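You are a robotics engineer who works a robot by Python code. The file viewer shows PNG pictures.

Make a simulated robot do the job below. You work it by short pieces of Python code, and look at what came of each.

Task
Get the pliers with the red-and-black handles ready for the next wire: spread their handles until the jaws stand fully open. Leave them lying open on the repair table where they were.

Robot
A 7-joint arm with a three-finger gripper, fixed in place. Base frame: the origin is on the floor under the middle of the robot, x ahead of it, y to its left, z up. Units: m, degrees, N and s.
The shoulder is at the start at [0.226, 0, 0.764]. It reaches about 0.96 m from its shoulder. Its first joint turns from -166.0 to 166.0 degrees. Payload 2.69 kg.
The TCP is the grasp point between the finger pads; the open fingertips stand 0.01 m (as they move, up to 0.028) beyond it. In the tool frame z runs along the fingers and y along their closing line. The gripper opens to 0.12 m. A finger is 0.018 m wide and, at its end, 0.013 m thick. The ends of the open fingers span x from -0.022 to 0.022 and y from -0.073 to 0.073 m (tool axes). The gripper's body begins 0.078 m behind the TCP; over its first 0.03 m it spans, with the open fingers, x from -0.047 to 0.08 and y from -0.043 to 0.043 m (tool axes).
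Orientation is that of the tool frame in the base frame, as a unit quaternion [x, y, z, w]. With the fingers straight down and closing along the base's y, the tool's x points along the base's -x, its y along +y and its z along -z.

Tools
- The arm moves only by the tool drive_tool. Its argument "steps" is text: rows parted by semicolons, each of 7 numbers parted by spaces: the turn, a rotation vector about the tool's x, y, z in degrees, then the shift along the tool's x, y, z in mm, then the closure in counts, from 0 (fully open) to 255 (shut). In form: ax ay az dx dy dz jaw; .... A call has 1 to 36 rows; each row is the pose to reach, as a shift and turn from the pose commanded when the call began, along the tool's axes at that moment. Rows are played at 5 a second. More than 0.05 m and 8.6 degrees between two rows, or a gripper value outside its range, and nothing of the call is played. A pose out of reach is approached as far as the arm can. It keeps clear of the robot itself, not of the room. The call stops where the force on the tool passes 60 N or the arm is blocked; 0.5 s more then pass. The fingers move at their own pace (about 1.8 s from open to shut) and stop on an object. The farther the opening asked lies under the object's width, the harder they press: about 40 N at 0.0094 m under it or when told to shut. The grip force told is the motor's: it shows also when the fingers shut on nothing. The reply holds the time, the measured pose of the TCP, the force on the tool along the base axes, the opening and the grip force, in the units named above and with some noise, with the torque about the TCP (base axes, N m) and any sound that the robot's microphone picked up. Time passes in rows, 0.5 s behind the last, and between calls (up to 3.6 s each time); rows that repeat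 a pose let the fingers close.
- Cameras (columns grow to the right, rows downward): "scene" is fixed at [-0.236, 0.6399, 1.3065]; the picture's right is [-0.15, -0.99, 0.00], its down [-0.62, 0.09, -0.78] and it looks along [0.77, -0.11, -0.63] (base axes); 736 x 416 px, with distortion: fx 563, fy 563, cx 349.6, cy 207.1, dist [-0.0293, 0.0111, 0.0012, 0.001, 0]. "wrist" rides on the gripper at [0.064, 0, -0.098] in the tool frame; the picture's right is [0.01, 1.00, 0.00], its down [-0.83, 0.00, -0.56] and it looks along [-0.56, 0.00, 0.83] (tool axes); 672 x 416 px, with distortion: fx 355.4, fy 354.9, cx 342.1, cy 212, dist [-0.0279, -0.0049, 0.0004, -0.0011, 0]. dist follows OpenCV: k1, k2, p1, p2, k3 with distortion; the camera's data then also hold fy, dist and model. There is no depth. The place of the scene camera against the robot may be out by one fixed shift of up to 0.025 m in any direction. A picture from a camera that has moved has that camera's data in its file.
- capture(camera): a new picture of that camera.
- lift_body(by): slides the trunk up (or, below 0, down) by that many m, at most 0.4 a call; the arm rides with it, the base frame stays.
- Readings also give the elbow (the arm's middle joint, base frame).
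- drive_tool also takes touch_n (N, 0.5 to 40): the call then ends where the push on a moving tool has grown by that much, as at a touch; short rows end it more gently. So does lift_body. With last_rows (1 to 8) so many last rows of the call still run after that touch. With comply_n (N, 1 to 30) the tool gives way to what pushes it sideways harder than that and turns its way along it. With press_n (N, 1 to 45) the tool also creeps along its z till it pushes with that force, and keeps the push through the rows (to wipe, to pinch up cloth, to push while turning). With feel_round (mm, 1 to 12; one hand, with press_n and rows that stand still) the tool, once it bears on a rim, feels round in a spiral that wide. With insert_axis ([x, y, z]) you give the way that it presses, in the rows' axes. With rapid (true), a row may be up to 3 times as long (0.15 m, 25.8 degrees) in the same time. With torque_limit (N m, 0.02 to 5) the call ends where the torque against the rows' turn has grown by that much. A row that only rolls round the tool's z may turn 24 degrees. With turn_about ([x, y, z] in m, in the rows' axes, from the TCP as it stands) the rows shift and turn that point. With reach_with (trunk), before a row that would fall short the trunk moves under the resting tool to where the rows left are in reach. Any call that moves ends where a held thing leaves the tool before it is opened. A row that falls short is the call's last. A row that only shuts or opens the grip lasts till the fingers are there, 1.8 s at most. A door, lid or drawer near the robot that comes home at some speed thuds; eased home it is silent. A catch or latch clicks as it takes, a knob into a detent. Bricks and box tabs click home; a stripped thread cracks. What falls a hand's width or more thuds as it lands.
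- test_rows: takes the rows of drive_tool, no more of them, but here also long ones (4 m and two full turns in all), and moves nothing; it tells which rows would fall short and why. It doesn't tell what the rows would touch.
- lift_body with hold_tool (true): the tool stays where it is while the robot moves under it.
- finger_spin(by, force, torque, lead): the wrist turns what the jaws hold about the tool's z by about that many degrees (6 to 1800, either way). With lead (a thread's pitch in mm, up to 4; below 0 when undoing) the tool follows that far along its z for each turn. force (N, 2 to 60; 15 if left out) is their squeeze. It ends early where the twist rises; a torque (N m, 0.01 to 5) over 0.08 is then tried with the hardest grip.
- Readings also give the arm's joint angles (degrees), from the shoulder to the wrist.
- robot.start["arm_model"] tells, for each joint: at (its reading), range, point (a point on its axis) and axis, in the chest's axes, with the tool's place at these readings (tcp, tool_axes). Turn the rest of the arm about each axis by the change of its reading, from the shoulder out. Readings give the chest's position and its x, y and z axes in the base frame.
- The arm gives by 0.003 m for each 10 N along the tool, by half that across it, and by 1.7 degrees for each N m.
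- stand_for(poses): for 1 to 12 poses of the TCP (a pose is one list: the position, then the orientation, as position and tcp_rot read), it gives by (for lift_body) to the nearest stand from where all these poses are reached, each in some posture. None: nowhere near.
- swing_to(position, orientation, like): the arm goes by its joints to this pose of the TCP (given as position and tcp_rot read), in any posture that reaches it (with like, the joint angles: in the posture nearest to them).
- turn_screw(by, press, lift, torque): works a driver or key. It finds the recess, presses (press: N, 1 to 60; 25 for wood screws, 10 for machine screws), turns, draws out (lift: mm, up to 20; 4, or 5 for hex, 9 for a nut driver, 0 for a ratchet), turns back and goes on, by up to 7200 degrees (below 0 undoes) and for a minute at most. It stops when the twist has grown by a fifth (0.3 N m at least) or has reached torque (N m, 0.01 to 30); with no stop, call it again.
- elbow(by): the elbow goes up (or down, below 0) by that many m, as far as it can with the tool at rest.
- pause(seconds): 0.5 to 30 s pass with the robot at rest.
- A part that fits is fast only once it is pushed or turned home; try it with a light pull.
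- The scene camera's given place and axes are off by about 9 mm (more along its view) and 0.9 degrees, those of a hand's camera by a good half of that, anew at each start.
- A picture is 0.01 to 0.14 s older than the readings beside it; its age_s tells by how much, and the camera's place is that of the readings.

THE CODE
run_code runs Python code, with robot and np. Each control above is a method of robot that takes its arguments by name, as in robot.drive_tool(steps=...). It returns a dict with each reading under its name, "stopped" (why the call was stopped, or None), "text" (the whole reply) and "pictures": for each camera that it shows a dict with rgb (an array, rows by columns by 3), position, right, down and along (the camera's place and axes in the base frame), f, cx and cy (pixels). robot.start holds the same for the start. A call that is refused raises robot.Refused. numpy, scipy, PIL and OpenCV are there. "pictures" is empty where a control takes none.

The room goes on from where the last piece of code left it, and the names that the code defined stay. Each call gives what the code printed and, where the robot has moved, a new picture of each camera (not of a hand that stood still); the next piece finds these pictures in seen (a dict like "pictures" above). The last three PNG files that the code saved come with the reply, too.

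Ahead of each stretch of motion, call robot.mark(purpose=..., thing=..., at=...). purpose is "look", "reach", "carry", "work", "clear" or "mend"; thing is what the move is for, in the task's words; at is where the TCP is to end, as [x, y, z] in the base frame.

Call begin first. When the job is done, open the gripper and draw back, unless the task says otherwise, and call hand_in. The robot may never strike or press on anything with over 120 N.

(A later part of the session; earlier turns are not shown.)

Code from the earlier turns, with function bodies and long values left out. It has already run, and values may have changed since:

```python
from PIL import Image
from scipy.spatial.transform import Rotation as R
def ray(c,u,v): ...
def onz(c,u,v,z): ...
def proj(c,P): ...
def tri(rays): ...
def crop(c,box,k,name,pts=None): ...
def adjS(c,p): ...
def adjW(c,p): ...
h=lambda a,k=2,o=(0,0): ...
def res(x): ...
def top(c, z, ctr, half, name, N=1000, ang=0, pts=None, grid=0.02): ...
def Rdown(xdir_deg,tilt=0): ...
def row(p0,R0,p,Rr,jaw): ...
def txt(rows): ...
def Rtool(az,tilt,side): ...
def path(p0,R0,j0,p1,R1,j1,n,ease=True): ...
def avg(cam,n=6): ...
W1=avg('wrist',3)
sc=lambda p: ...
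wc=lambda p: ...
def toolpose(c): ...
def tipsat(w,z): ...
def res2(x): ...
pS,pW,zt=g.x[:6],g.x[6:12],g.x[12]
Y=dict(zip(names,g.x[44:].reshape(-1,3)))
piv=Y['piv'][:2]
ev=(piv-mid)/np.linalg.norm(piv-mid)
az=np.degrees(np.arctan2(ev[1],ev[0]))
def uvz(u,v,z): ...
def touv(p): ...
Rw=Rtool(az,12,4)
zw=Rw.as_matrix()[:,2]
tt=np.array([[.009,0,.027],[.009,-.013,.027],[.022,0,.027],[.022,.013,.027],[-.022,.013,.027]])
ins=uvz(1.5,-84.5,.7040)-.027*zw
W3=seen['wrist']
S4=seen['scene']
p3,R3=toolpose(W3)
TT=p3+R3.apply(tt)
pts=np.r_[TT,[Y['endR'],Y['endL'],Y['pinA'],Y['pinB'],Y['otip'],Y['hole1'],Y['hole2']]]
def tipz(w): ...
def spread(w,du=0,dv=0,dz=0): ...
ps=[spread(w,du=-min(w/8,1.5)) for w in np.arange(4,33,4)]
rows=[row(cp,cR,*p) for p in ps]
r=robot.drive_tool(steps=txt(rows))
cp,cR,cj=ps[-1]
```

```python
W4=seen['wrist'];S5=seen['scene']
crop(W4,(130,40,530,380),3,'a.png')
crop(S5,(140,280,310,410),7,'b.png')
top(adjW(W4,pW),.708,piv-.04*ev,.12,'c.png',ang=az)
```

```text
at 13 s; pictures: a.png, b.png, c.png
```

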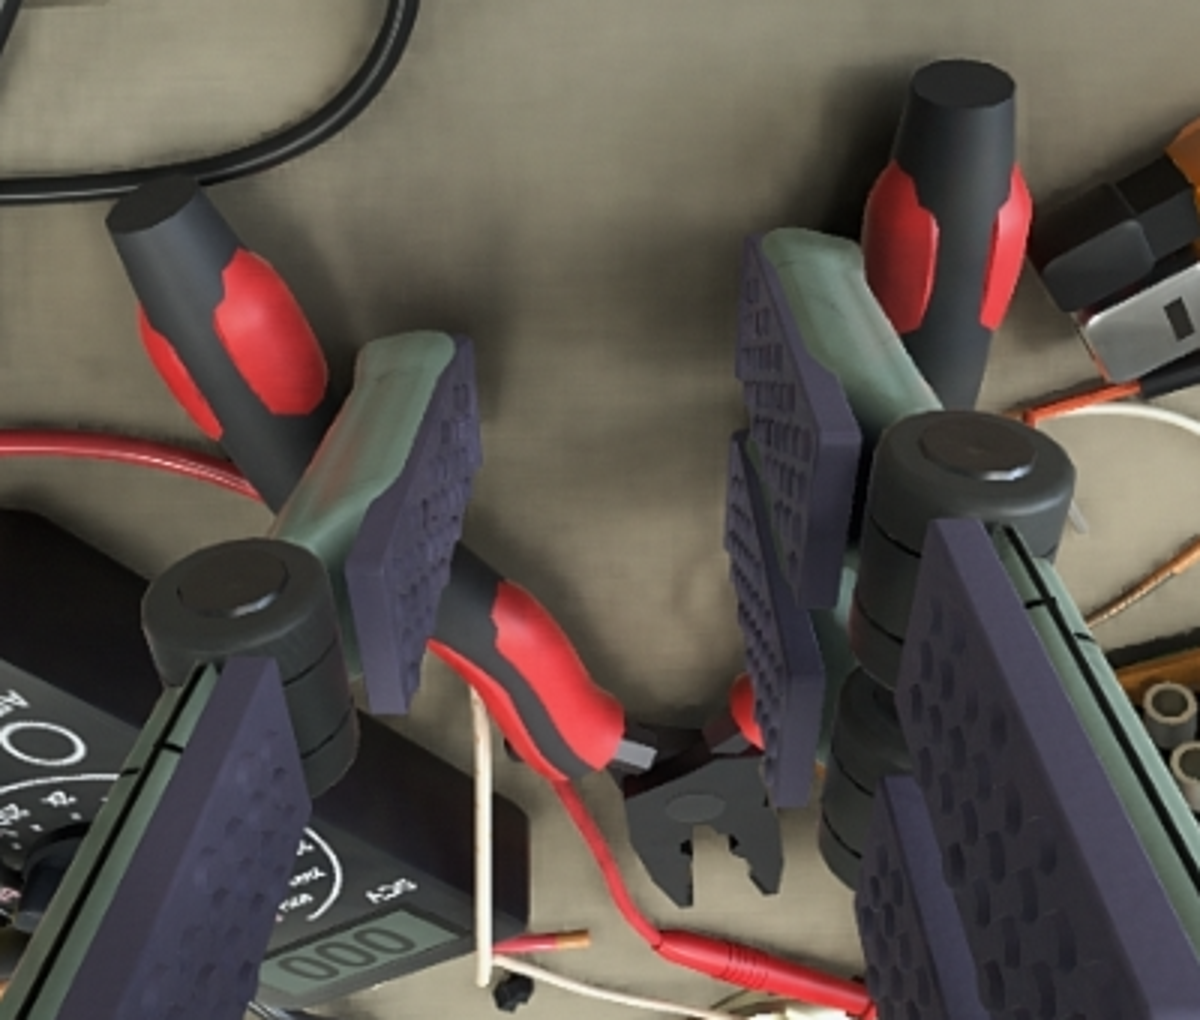

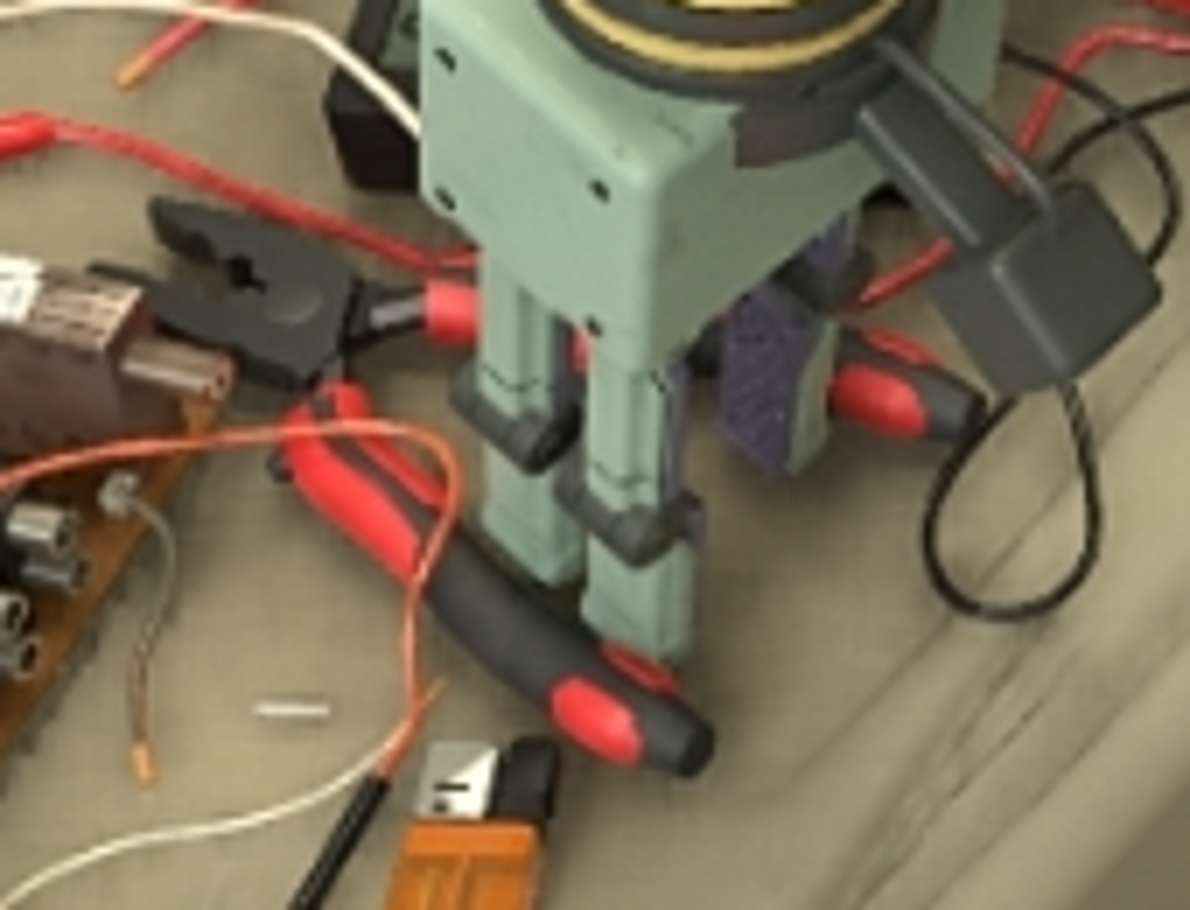

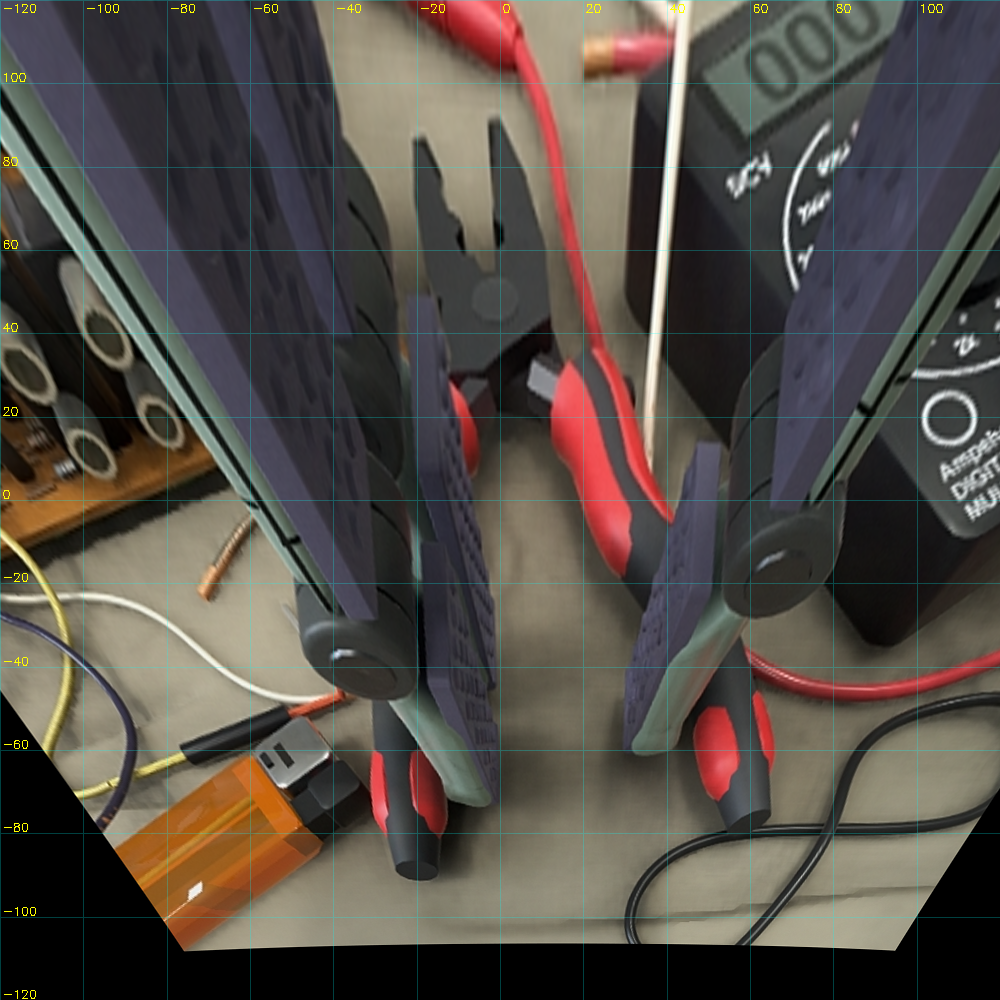

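```python
ps=[spread(w,du=-1.5) for w in np.arange(36,49,4)]
rows=[row(cp,cR,*p) for p in ps]
robot.mark(purpose='work',thing='handles of the pliers (spread them)',at=[float(v) for v in ps[-1][0]])
r=robot.drive_tool(steps=txt(rows));print(r['text'],ps[-1][0],r['stopped'])
cp,cR,cj=ps[-1]
def show():
    Wn=robot.capture(camera='wrist')['pictures']['wrist'];Sn=robot.capture(camera='scene')['pictures']['scene']
    crop(Sn,(140,280,310,410),7,'b.png')
    top(adjW(Wn,pW),.708,piv-.04*ev,.12,'c.png',ang=az)
    return Wn,Sn
W5,S6=show()
```

```text
clock: 13.8
position: [0.2653, 0.73, 0.7323]
tcp_rot: [-0.376, 0.921, 0.057, 0.089]
contact_force: [-1.0, 0.0, 0.8]
wrist_torque: [0.02, 0.03, -0.02]
width: 0.0477
finger_force: 0.1
joint angles: [-66.3, 93.6, -96.6, 46.2, -93.1, 81.2, -111.2]
elbow: [0.339, 0.3453, 0.9723]
joints allow a turn about the tool's z of: [280.0, -60.0]
trunk travel left (down, up): [-0.531, 0.082]
chest position: [0.1258, -0.0021, 0.9511]
chest axes: [[1.0, 0.0, 0.0], [0.0, 1.0, 0.0], [0.0, 0.0, 1.0]] [0.2644 0.7321 0.731 ] None
at 14 s; pictures: scene, wrist, b.png, c.png
```

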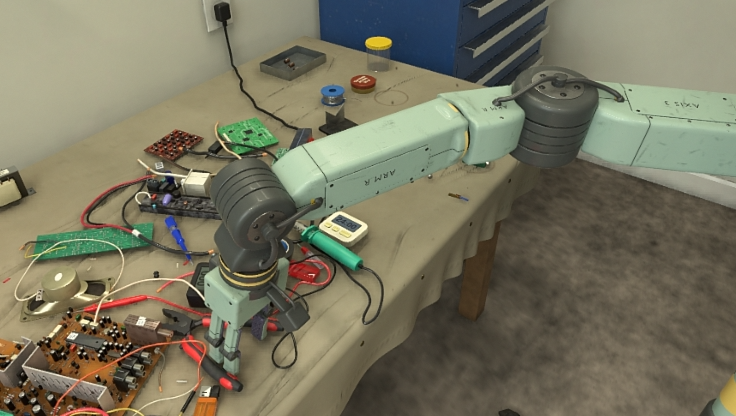

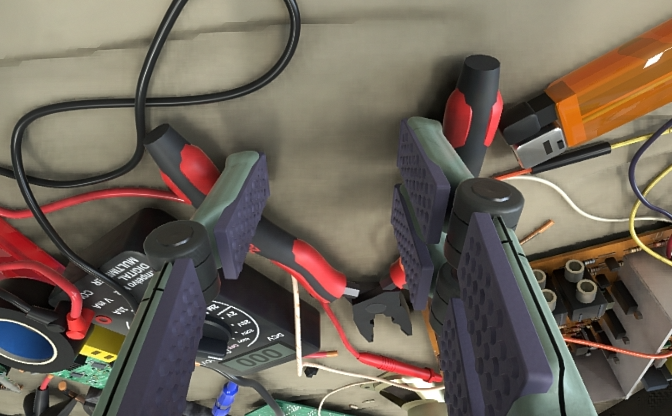

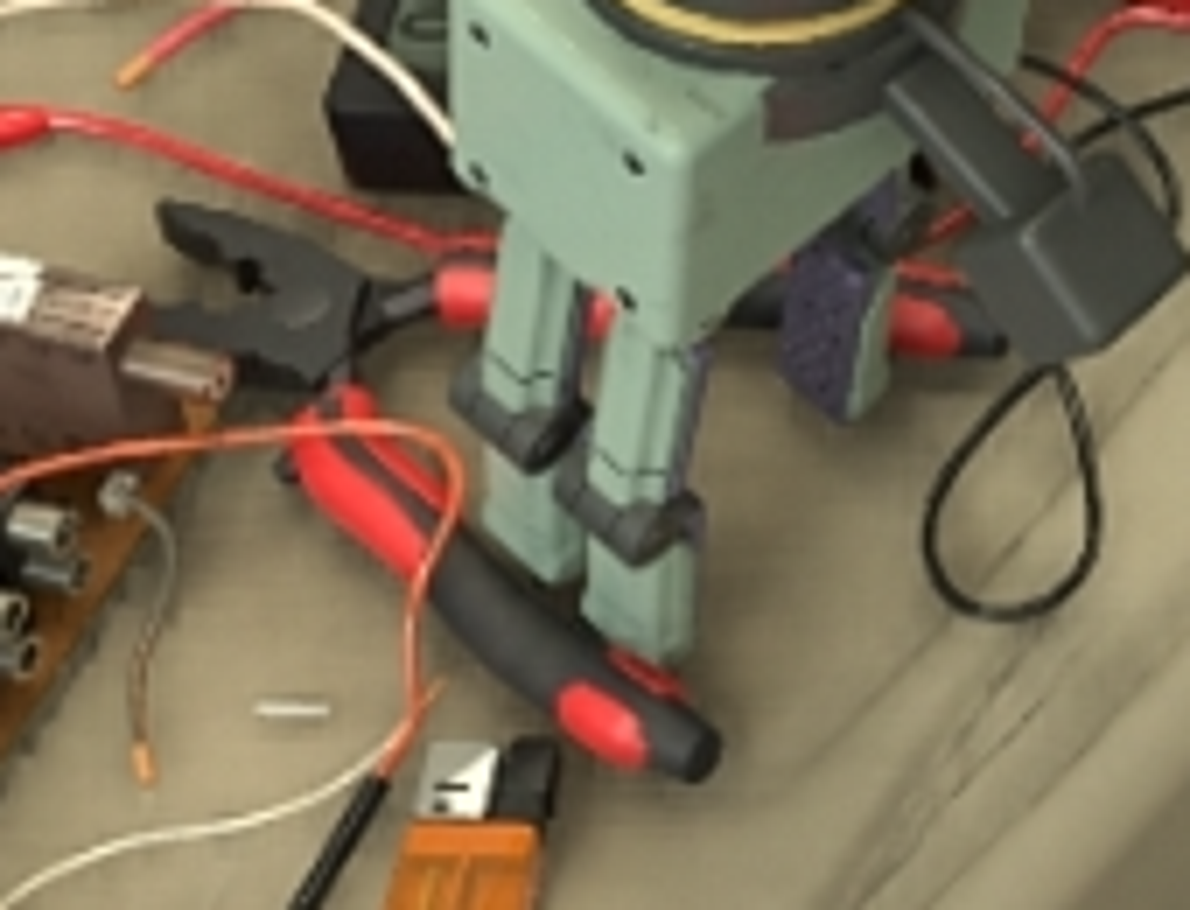

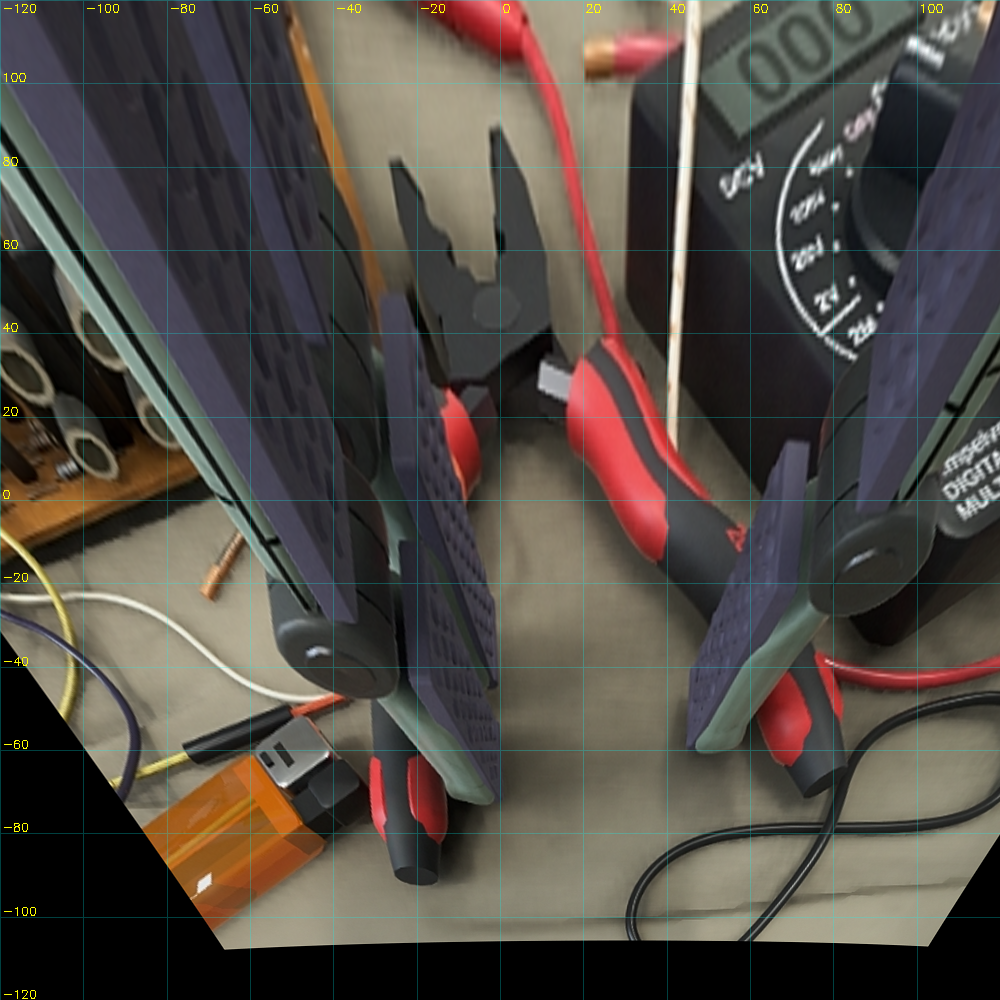

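```python
ps=[spread(w,du=-1.5) for w in (52,56,60)]
rows=[row(cp,cR,*p) for p in ps]
robot.mark(purpose='work',thing='handles of the pliers (spread them)',at=[float(v) for v in ps[-1][0]])
r=robot.drive_tool(steps=txt(rows));print(r['text'],ps[-1][0],r['stopped'])
cp,cR,cj=ps[-1]
W6,S7=show()
```

```text
clock: 14.8
position: [0.2675, 0.7269, 0.7315]
tcp_rot: [-0.376, 0.92, 0.056, 0.093]
contact_force: [-0.8, -0.1, -0.8]
wrist_torque: [0.03, 0.03, 0.02]
width: 0.0593
finger_force: 0.1
joint angles: [-65.1, 93.8, -96.8, 48.2, -93.4, 81.2, -110.5]
elbow: [0.3459, 0.3433, 0.9719]
joints allow a turn about the tool's z of: [280.0, -60.0]
trunk travel left (down, up): [-0.531, 0.082]
chest position: [0.1258, -0.002, 0.9511]
chest axes: [[1.0, 0.0, 0.0], [0.0, 1.0, -0.0001], [0.0, 0.0001, 1.0]] [0.2686 0.7281 0.7298] None
at 15 s; pictures: scene, wrist, b.png, c.png
```

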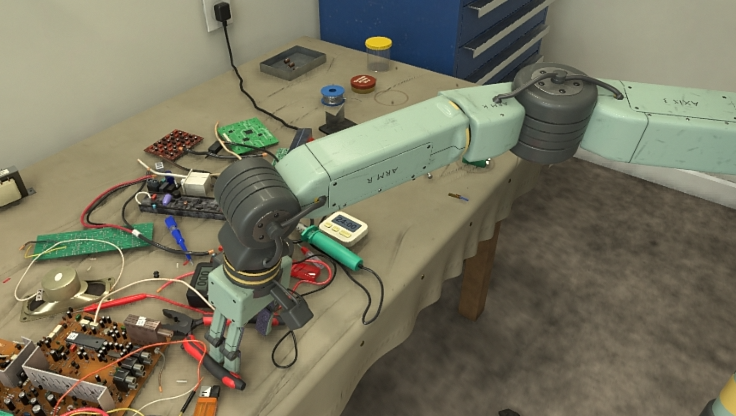

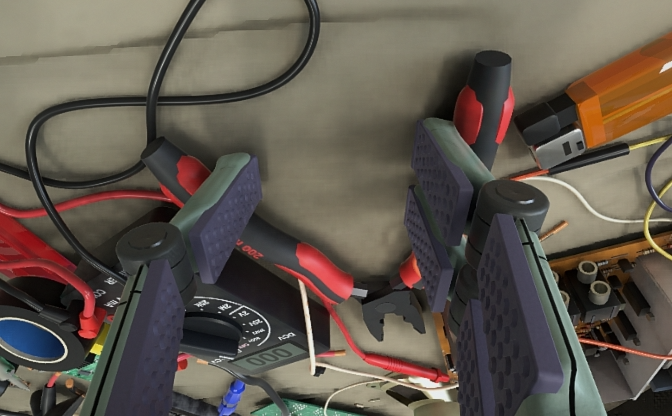

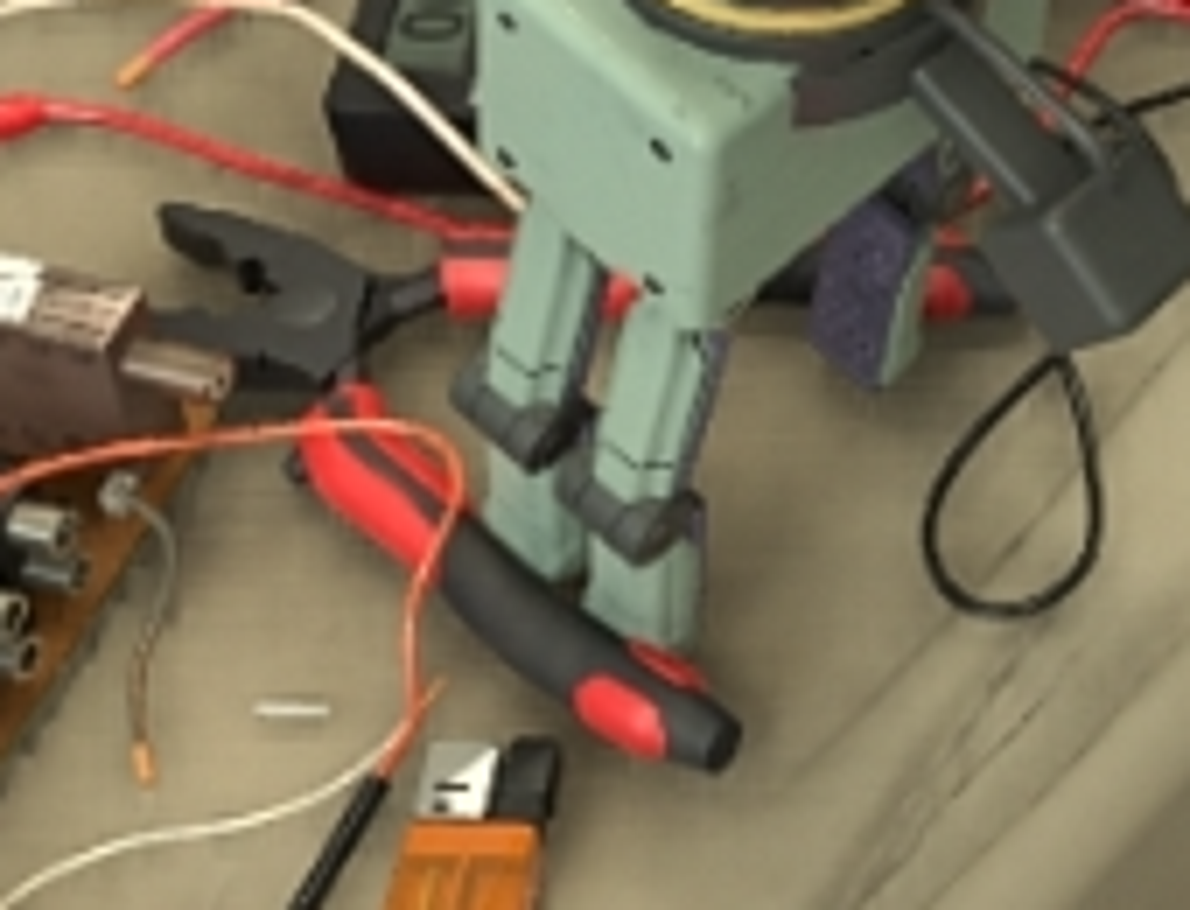

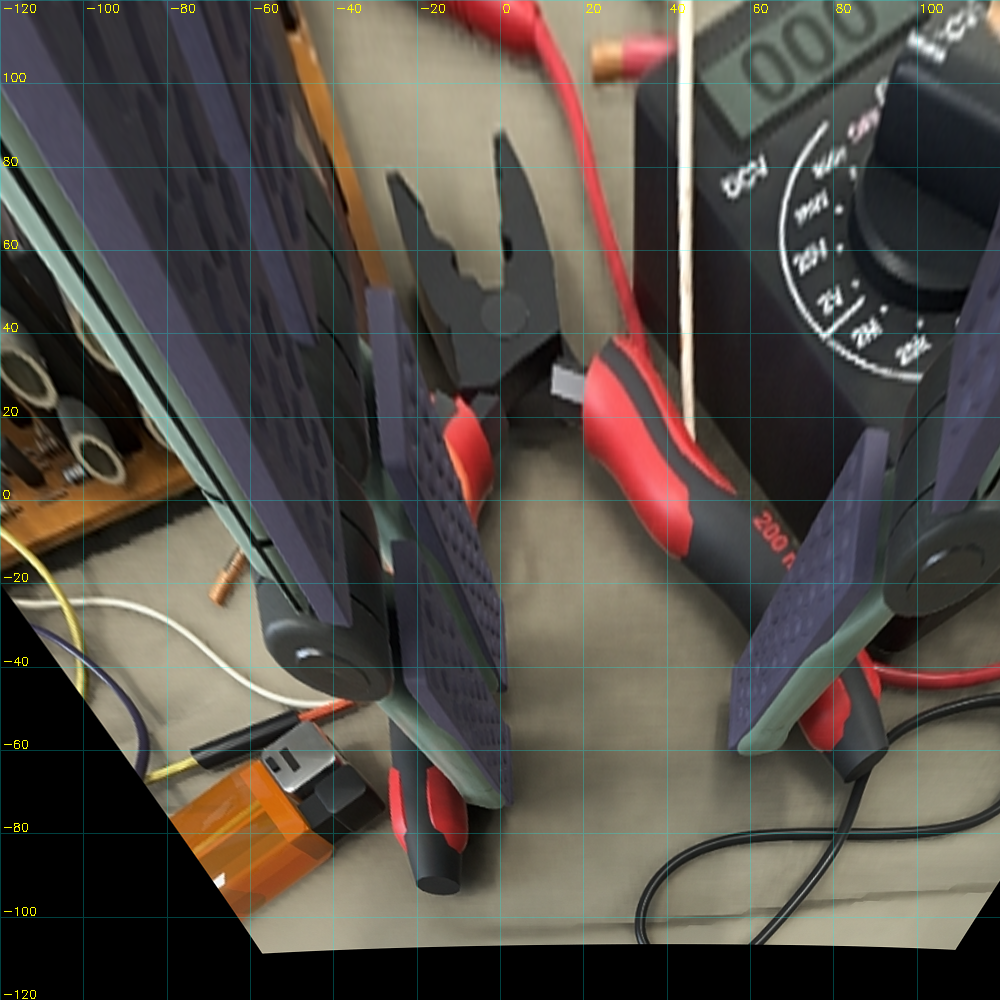

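```python
crop(W5,(120,35,540,355),3,'a.png');crop(W6,(120,35,540,355),3,'b.png')
A=[np.array(Image.fromarray(w['rgb'][b[1]:b[3],b[0]:b[2]]).resize((720,640),Image.BICUBIC)) for w,b in((W5,(340,270,430,350)),(W6,(350,270,440,350)))]
Image.fromarray((255*(np.hstack(A)/255)**.6).astype('u1')).save('c.png')
```

```text
at 15 s; pictures: a.png, b.png, c.png
```

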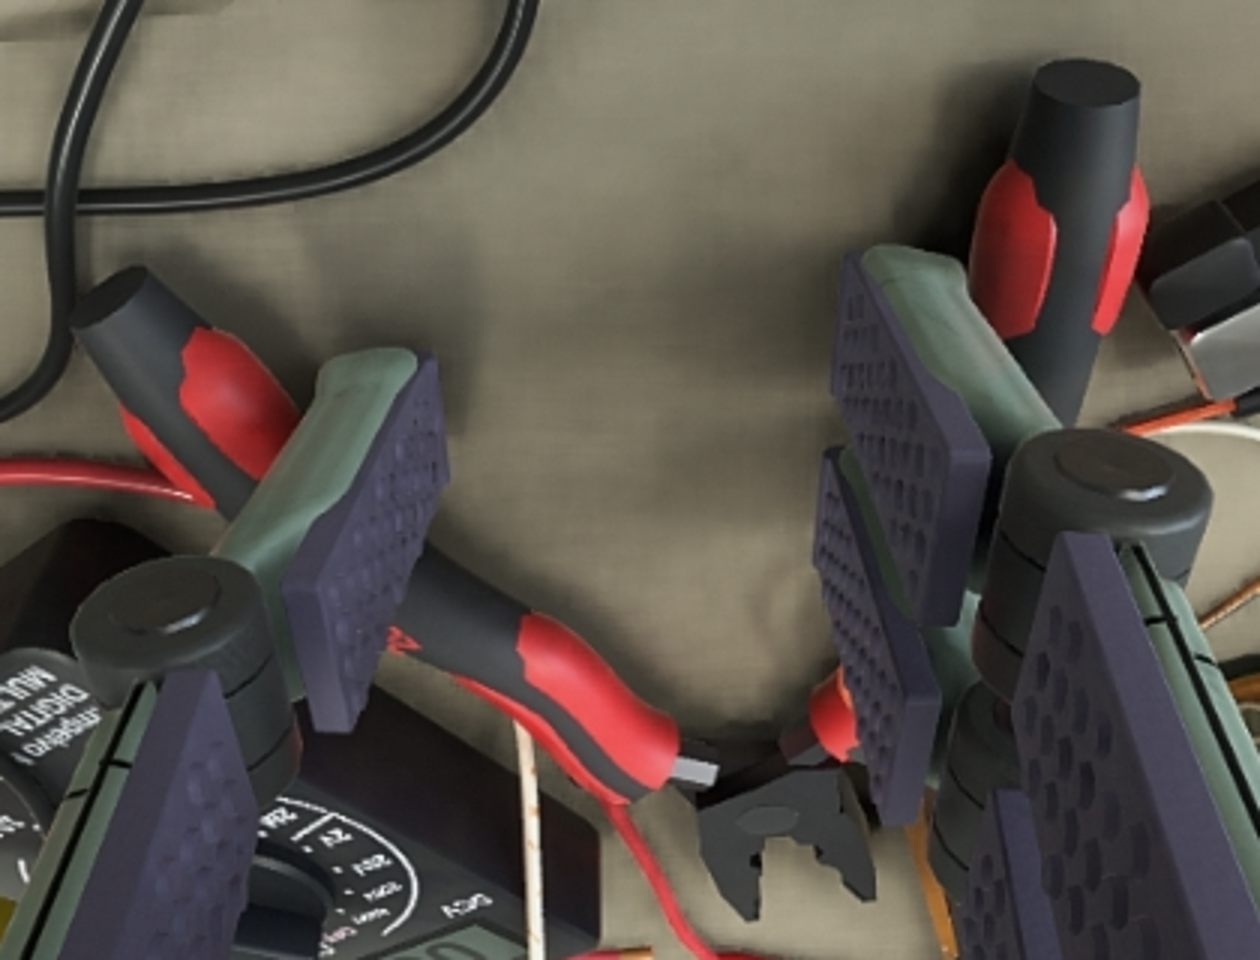

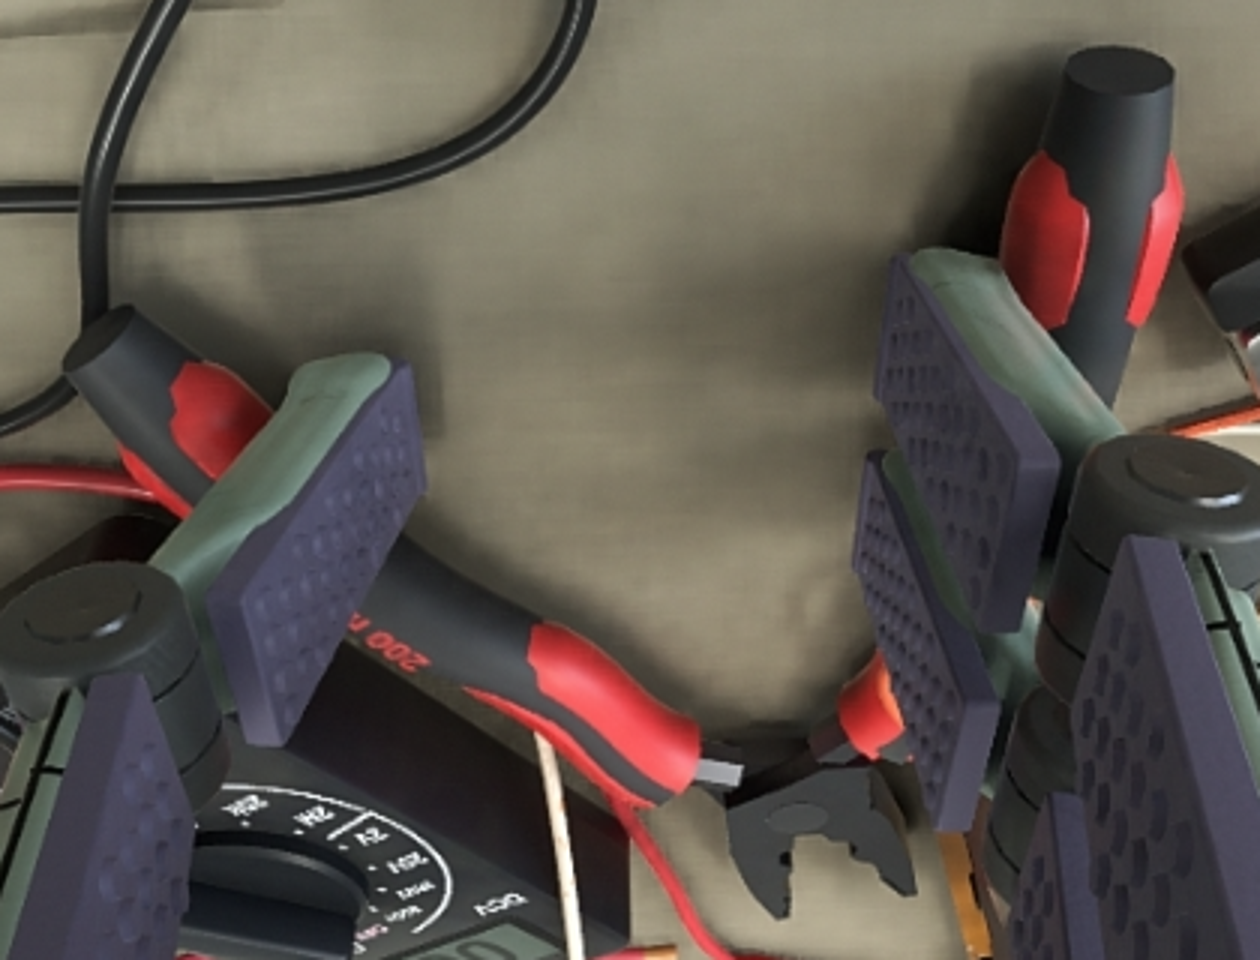

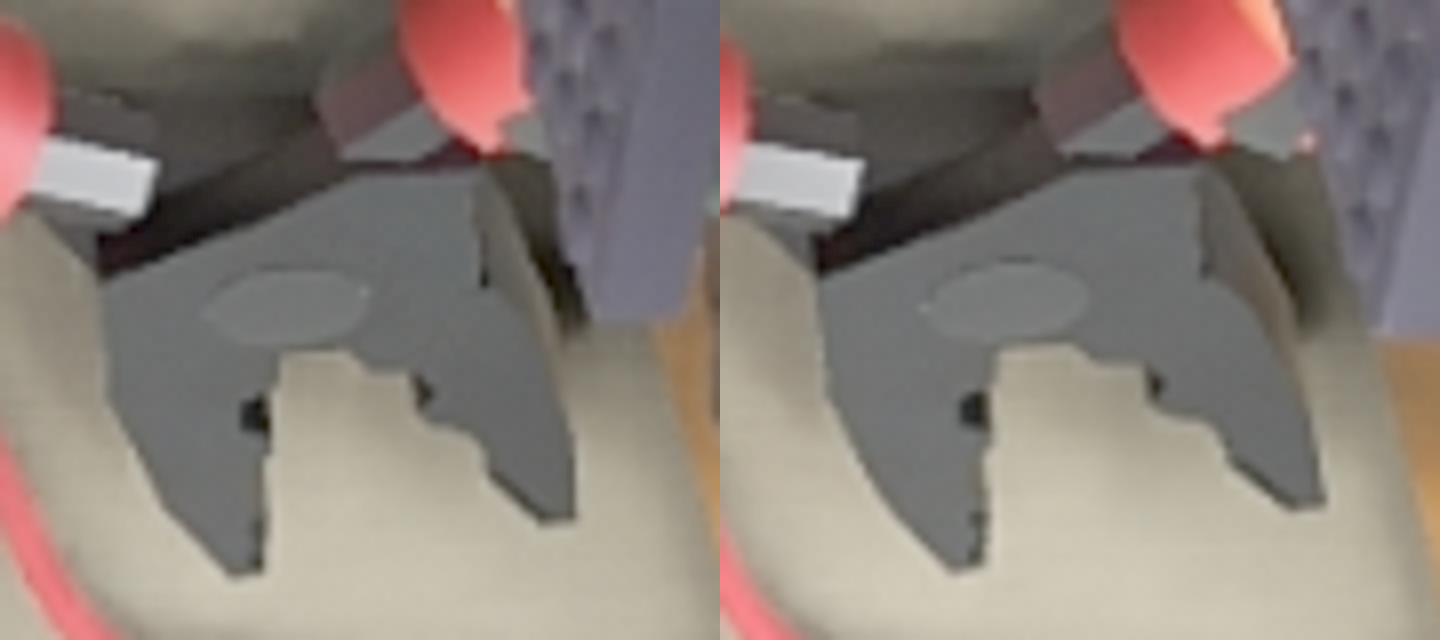

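```python
def ang(W,L,Rr,pv,zL=.7075,zR=.708):
    c=adjW(W,pW);a=touv(onz(c,*L,zL));b=touv(onz(c,*Rr,zR));p=touv(onz(c,*pv,.7134))
    f=lambda q:np.degrees(np.arctan2(q[0]-p[0],-(q[1]-p[1])))
    print('L',a.round(1),'R',b.round(1),'piv',p.round(1),'angles',round(f(a),1),round(f(b),1),'sep',round(f(b)-f(a),1),'dist',np.linalg.norm(a-b).round(1))
w3=lambda p:h(p,3,(120,35));s7=lambda p:h(p,7,(140,280))
ang(W1,wc((512,128)),wc((229,119)),wc((384,803)))
ang(W4,h((963,83),3,(130,40)),h((152,203),3,(130,40)),h((696,807),3,(130,40)))
ang(W5,w3((1086,83)),w3((110,297)),w3((768,820)))
ang(W6,w3((1119,70)),w3((99,338)),w3((798,817)))
for Wc,Sc,a,b in((W4,S5,h((963,83),3,(130,40)),(696,750)),(W5,S6,w3((1086,83)),(701,755)),(W6,S7,w3((1119,70)),(722,745))):
    p,e=tri([ray(adjW(Wc,pW),*a),ray(adjS(Sc,pS),*s7(b))]);print(touv(p),e,touv(toolpose(Wc)[0]))
```

```text
L [ -18.8 -129.7    9.8] R [  19.  -131.8   10.3] piv [ 0.1  0.3 15.7] angles -8.3 8.1 sep 16.4 dist 37.9
L [ -20.2 -128.8    9.8] R [  59.6 -117.5   10.3] piv [-0.5 -1.9 15.7] angles -8.8 27.5 sep 36.3 dist 80.6
L [ -20.3 -129.9    9.8] R [  77.6 -107.7   10.3] piv [ 0.2 -3.6 15.7] angles -9.2 36.7 sep 45.9 dist 100.5
L [ -15.1 -132.3    9.8] R [  87.5 -103.5   10.3] piv [ 2.5 -5.8 15.7] angles -7.9 41.0 sep 48.9 dist 106.6
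[ -19.922  -129.3526   10.2077] [np.float64(0.0003983749106760873), np.float64(0.00039837491067624964)] [ 15.6605 -92.033   32.9229]
[ -20.0344 -130.5423   10.0551] [np.float64(0.0005137974235439113), np.float64(0.0005137974235441398)] [ 23.3847 -91.0387  31.9276]
[ -15.7754 -131.6714    8.4479] [np.float64(5.814067697003994e-05), np.float64(5.8140676969878886e-05)] [ 30.5347 -91.7248  30.9492]
at 15 s; pictures: none, as the robot has not moved
```

```python
ps=[spread(63,du=-2),spread(66.4,du=-2.7)]
rows=[row(cp,cR,*p) for p in ps]
robot.mark(purpose='work',thing='handles of the pliers (spread them to the stop)',at=[float(v) for v in ps[-1][0]])
r=robot.drive_tool(steps=txt(rows));print(r['text'],ps[-1][0],r['stopped'])
cp,cR,cj=ps[-1]
W7,S8=show();crop(W7,(120,35,540,355),3,'a.png')
```

```text
clock: 15.7
position: [0.2703, 0.7253, 0.7306]
tcp_rot: [-0.375, 0.921, 0.055, 0.09]
contact_force: [-1.1, 0.6, -0.2]
wrist_torque: [0.02, 0.04, 0.03]
width: 0.0664
finger_force: 0.1
joint angles: [-64.8, 93.7, -96.8, 48.2, -93.2, 81.4, -110.6]
elbow: [0.3465, 0.3381, 0.9694]
joints allow a turn about the tool's z of: [280.0, -60.0]
trunk travel left (down, up): [-0.531, 0.082]
chest position: [0.1258, -0.0021, 0.9511]
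chest axes: [[1.0, 0.0, 0.0], [0.0, 1.0, -0.0001], [0.0, 0.0001, 1.0]] [0.2701 0.7269 0.7289] None
at 16 s; pictures: scene, wrist, b.png, c.png, a.png
```

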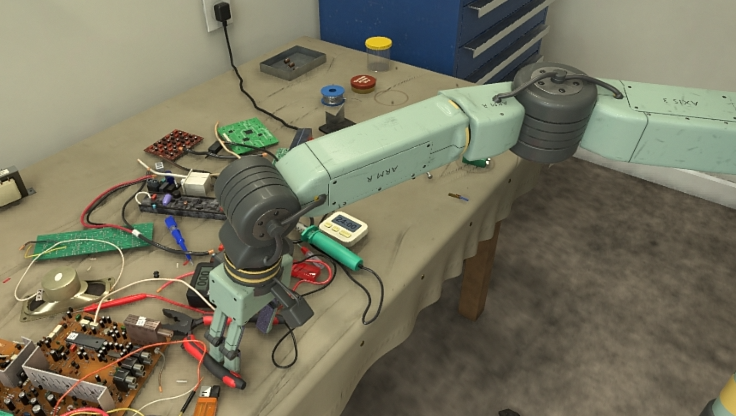

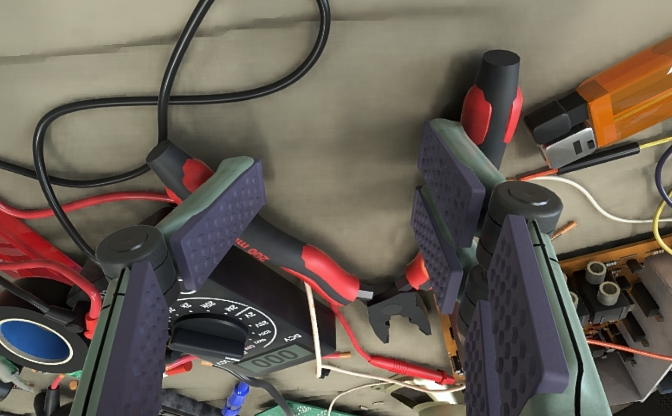

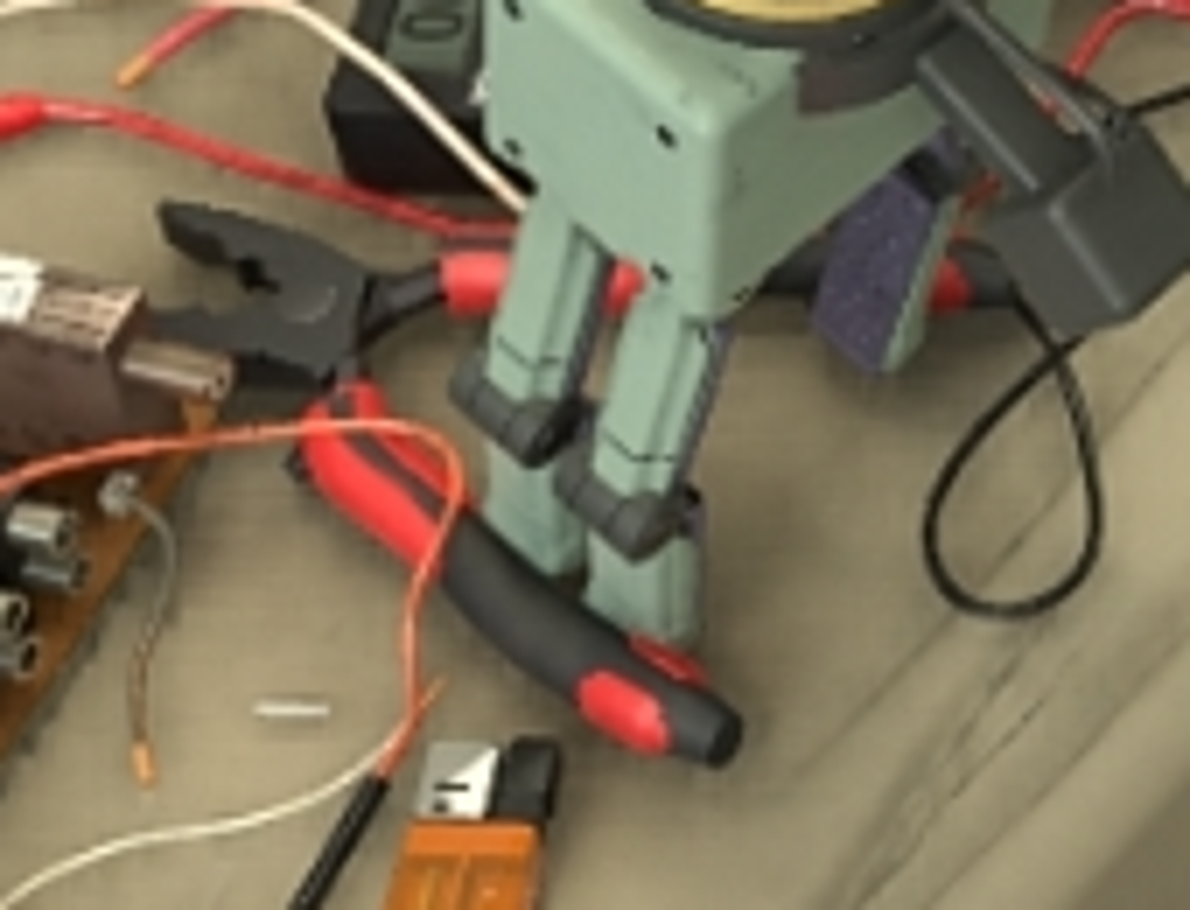

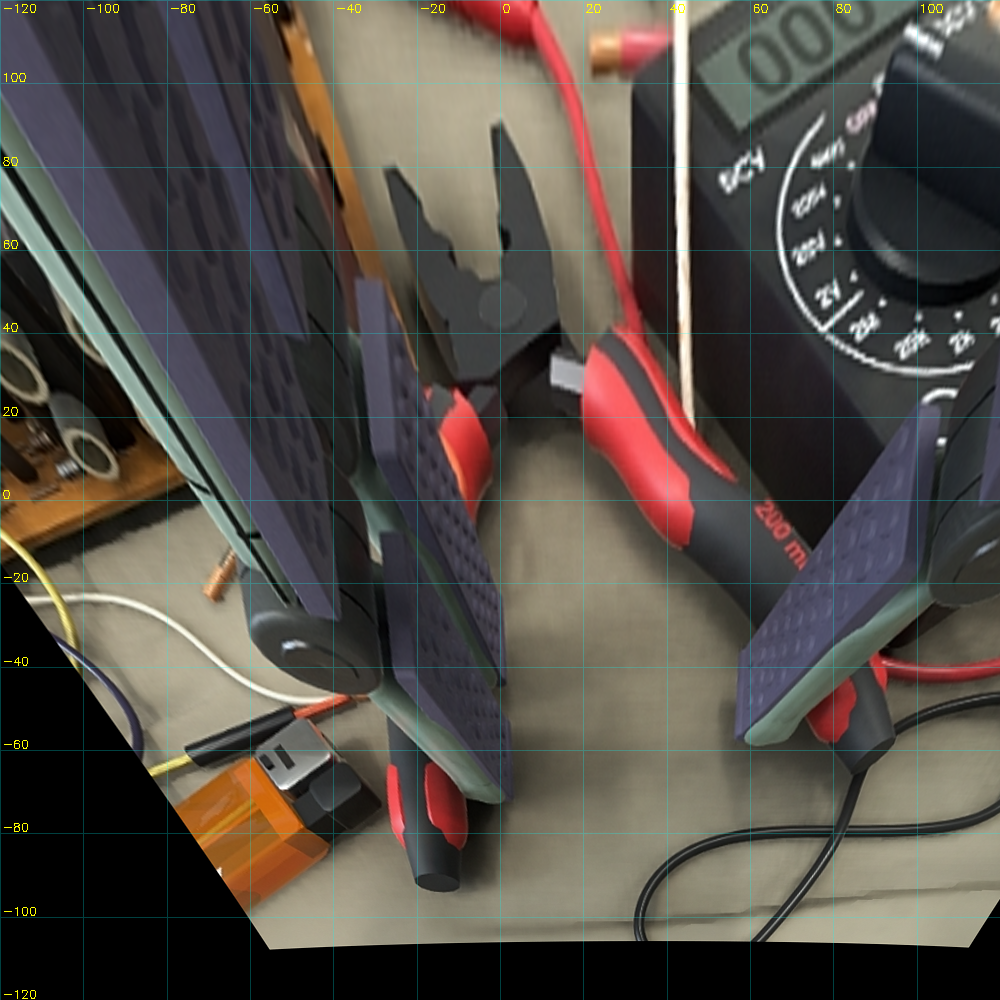

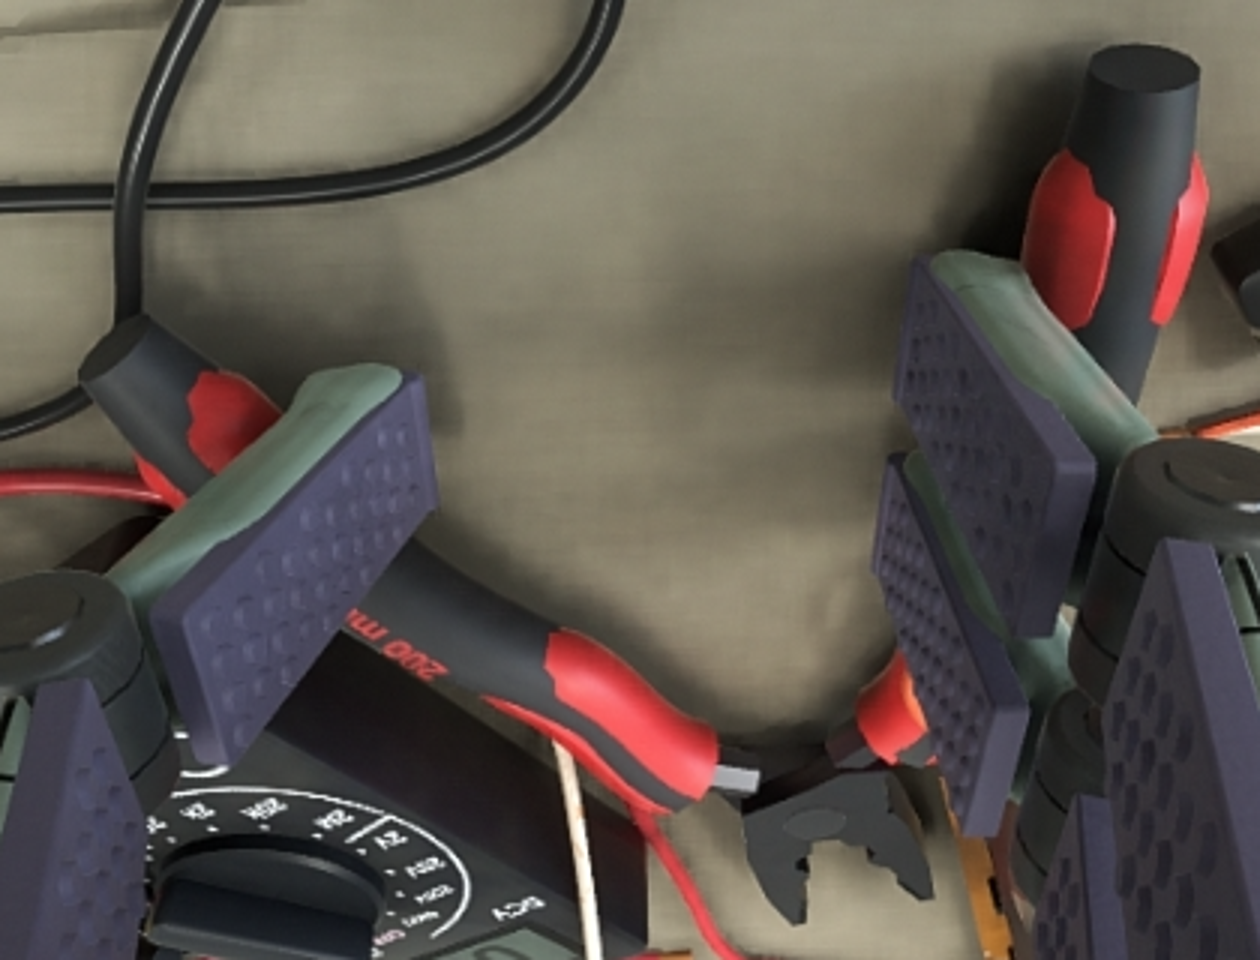

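```python
ang(W7,w3((1143,68)),w3((114,347)),w3((815,824)))
def tipy(W,px,x):
    c=adjW(W,pW);p,Rr=toolpose(W);o,d=ray(c,*px);o=Rr.inv().apply(o-p);d=Rr.inv().apply(d)
    return ((o+d*(x-o[0])/d[0])*1000).round(1)
for w,W,a,b,c_ in((68.2,W1,h((468,311)),h((866,243)),h((845,377))),(32.1,W4,h((472,338),3,(130,40)),h((749,235),3,(130,40)),h((733,432),3,(130,40))),(47.7,W5,w3((436,357)),w3((846,254)),w3((826,450))),(59.3,W6,w3((411,363)),w3((894,257)),w3((869,453))),(66.4,W7,w3((423,374)),w3((915,258)),w3((890,455)))):
    print(w/2,tipy(W,a,.009),tipy(W,b,.022),tipy(W,c_,-.004))
for Wc,Sc,a,b in((W7,S8,w3((1143,68)),(725,741)),(W7,S8,w3((815,824)),(310,303))):
    p,e=tri([ray(adjW(Wc,pW),*a),ray(adjS(Sc,pS),*s7(b))]);print(touv(p),e,touv(toolpose(Wc)[0]))
```

```text
L [ -15.2 -131.6    9.8] R [  89.2 -101.5   10.3] piv [ 2.1 -3.  15.7] angles -7.7 41.5 sep 49.2 dist 108.7
34.1 [  9.  -34.6  24.7] [22.  34.1 24.6] [-4.  34.  24.7]
16.05 [  9.  -16.   27.4] [22.  16.4 27.3] [-4.  16.1 28. ]
23.85 [  9.  -23.7  26.1] [22.  23.9 26.2] [-4.  24.1 27.3]
29.65 [  9.  -26.4  24.4] [22.  29.2 25.4] [-4.  29.4 26.6]
33.2 [  9.  -24.4  21.4] [22.  31.5 25.1] [-4.  32.  26.1]
[ -15.3089 -131.7293    9.4699] [np.float64(0.00027757507301843305), np.float64(0.00027757507301840275)] [ 32.9892 -91.0414  31.4054]
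[ 1.9681 -2.2726 15.3092] [np.float64(9.507519640913509e-06), np.float64(9.507519641116597e-06)] [ 32.9892 -91.0414  31.4054]
at 16 s; pictures: none, as the robot has not moved
```

```python
c0=uvz(0,-42,cp[2]);ps=[]
for a in (1,2.75,4.5,5.5):
    Qz=R.from_rotvec([0,0,-np.radians(a)]);ps.append((c0+Qz.apply(cp-c0),Qz*cR,cj))
rows=[row(cp,cR,*p) for p in ps]
t=robot.test_rows(steps=txt(rows))['text'];print(t)
if 'every row' in t:
    robot.mark(purpose='work',thing='open pliers (settle them where they lay)',at=[float(v) for v in ps[-1][0]])
    r=robot.drive_tool(steps=txt(rows));print(r['text'],ps[-1][0],r['stopped'])
    cp,cR,cj=ps[-1]
    W8,S9=show();crop(W8,(120,35,540,355),3,'a.png')
```

```text
every row is in reach
clock: 17.0
position: [0.2642, 0.7271, 0.7311]
tcp_rot: [-0.329, 0.938, 0.048, 0.096]
contact_force: [1.3, 0.3, 1.2]
wrist_torque: [0.01, -0.02, -0.02]
width: 0.0664
finger_force: 0.1
joint angles: [-67.1, 93.8, -97.3, 45.6, -93.5, 82.6, -105.4]
elbow: [0.3326, 0.3452, 0.9687]
joints allow a turn about the tool's z of: [280.0, -60.0]
trunk travel left (down, up): [-0.531, 0.082]
chest position: [0.1258, -0.0022, 0.9512]
chest axes: [[1.0, 0.0, 0.0], [0.0, 1.0, 0.0001], [0.0, -0.0001, 1.0]] [0.2647 0.7282 0.7289] None
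at 17 s; pictures: scene, wrist, b.png, c.png, a.png
```

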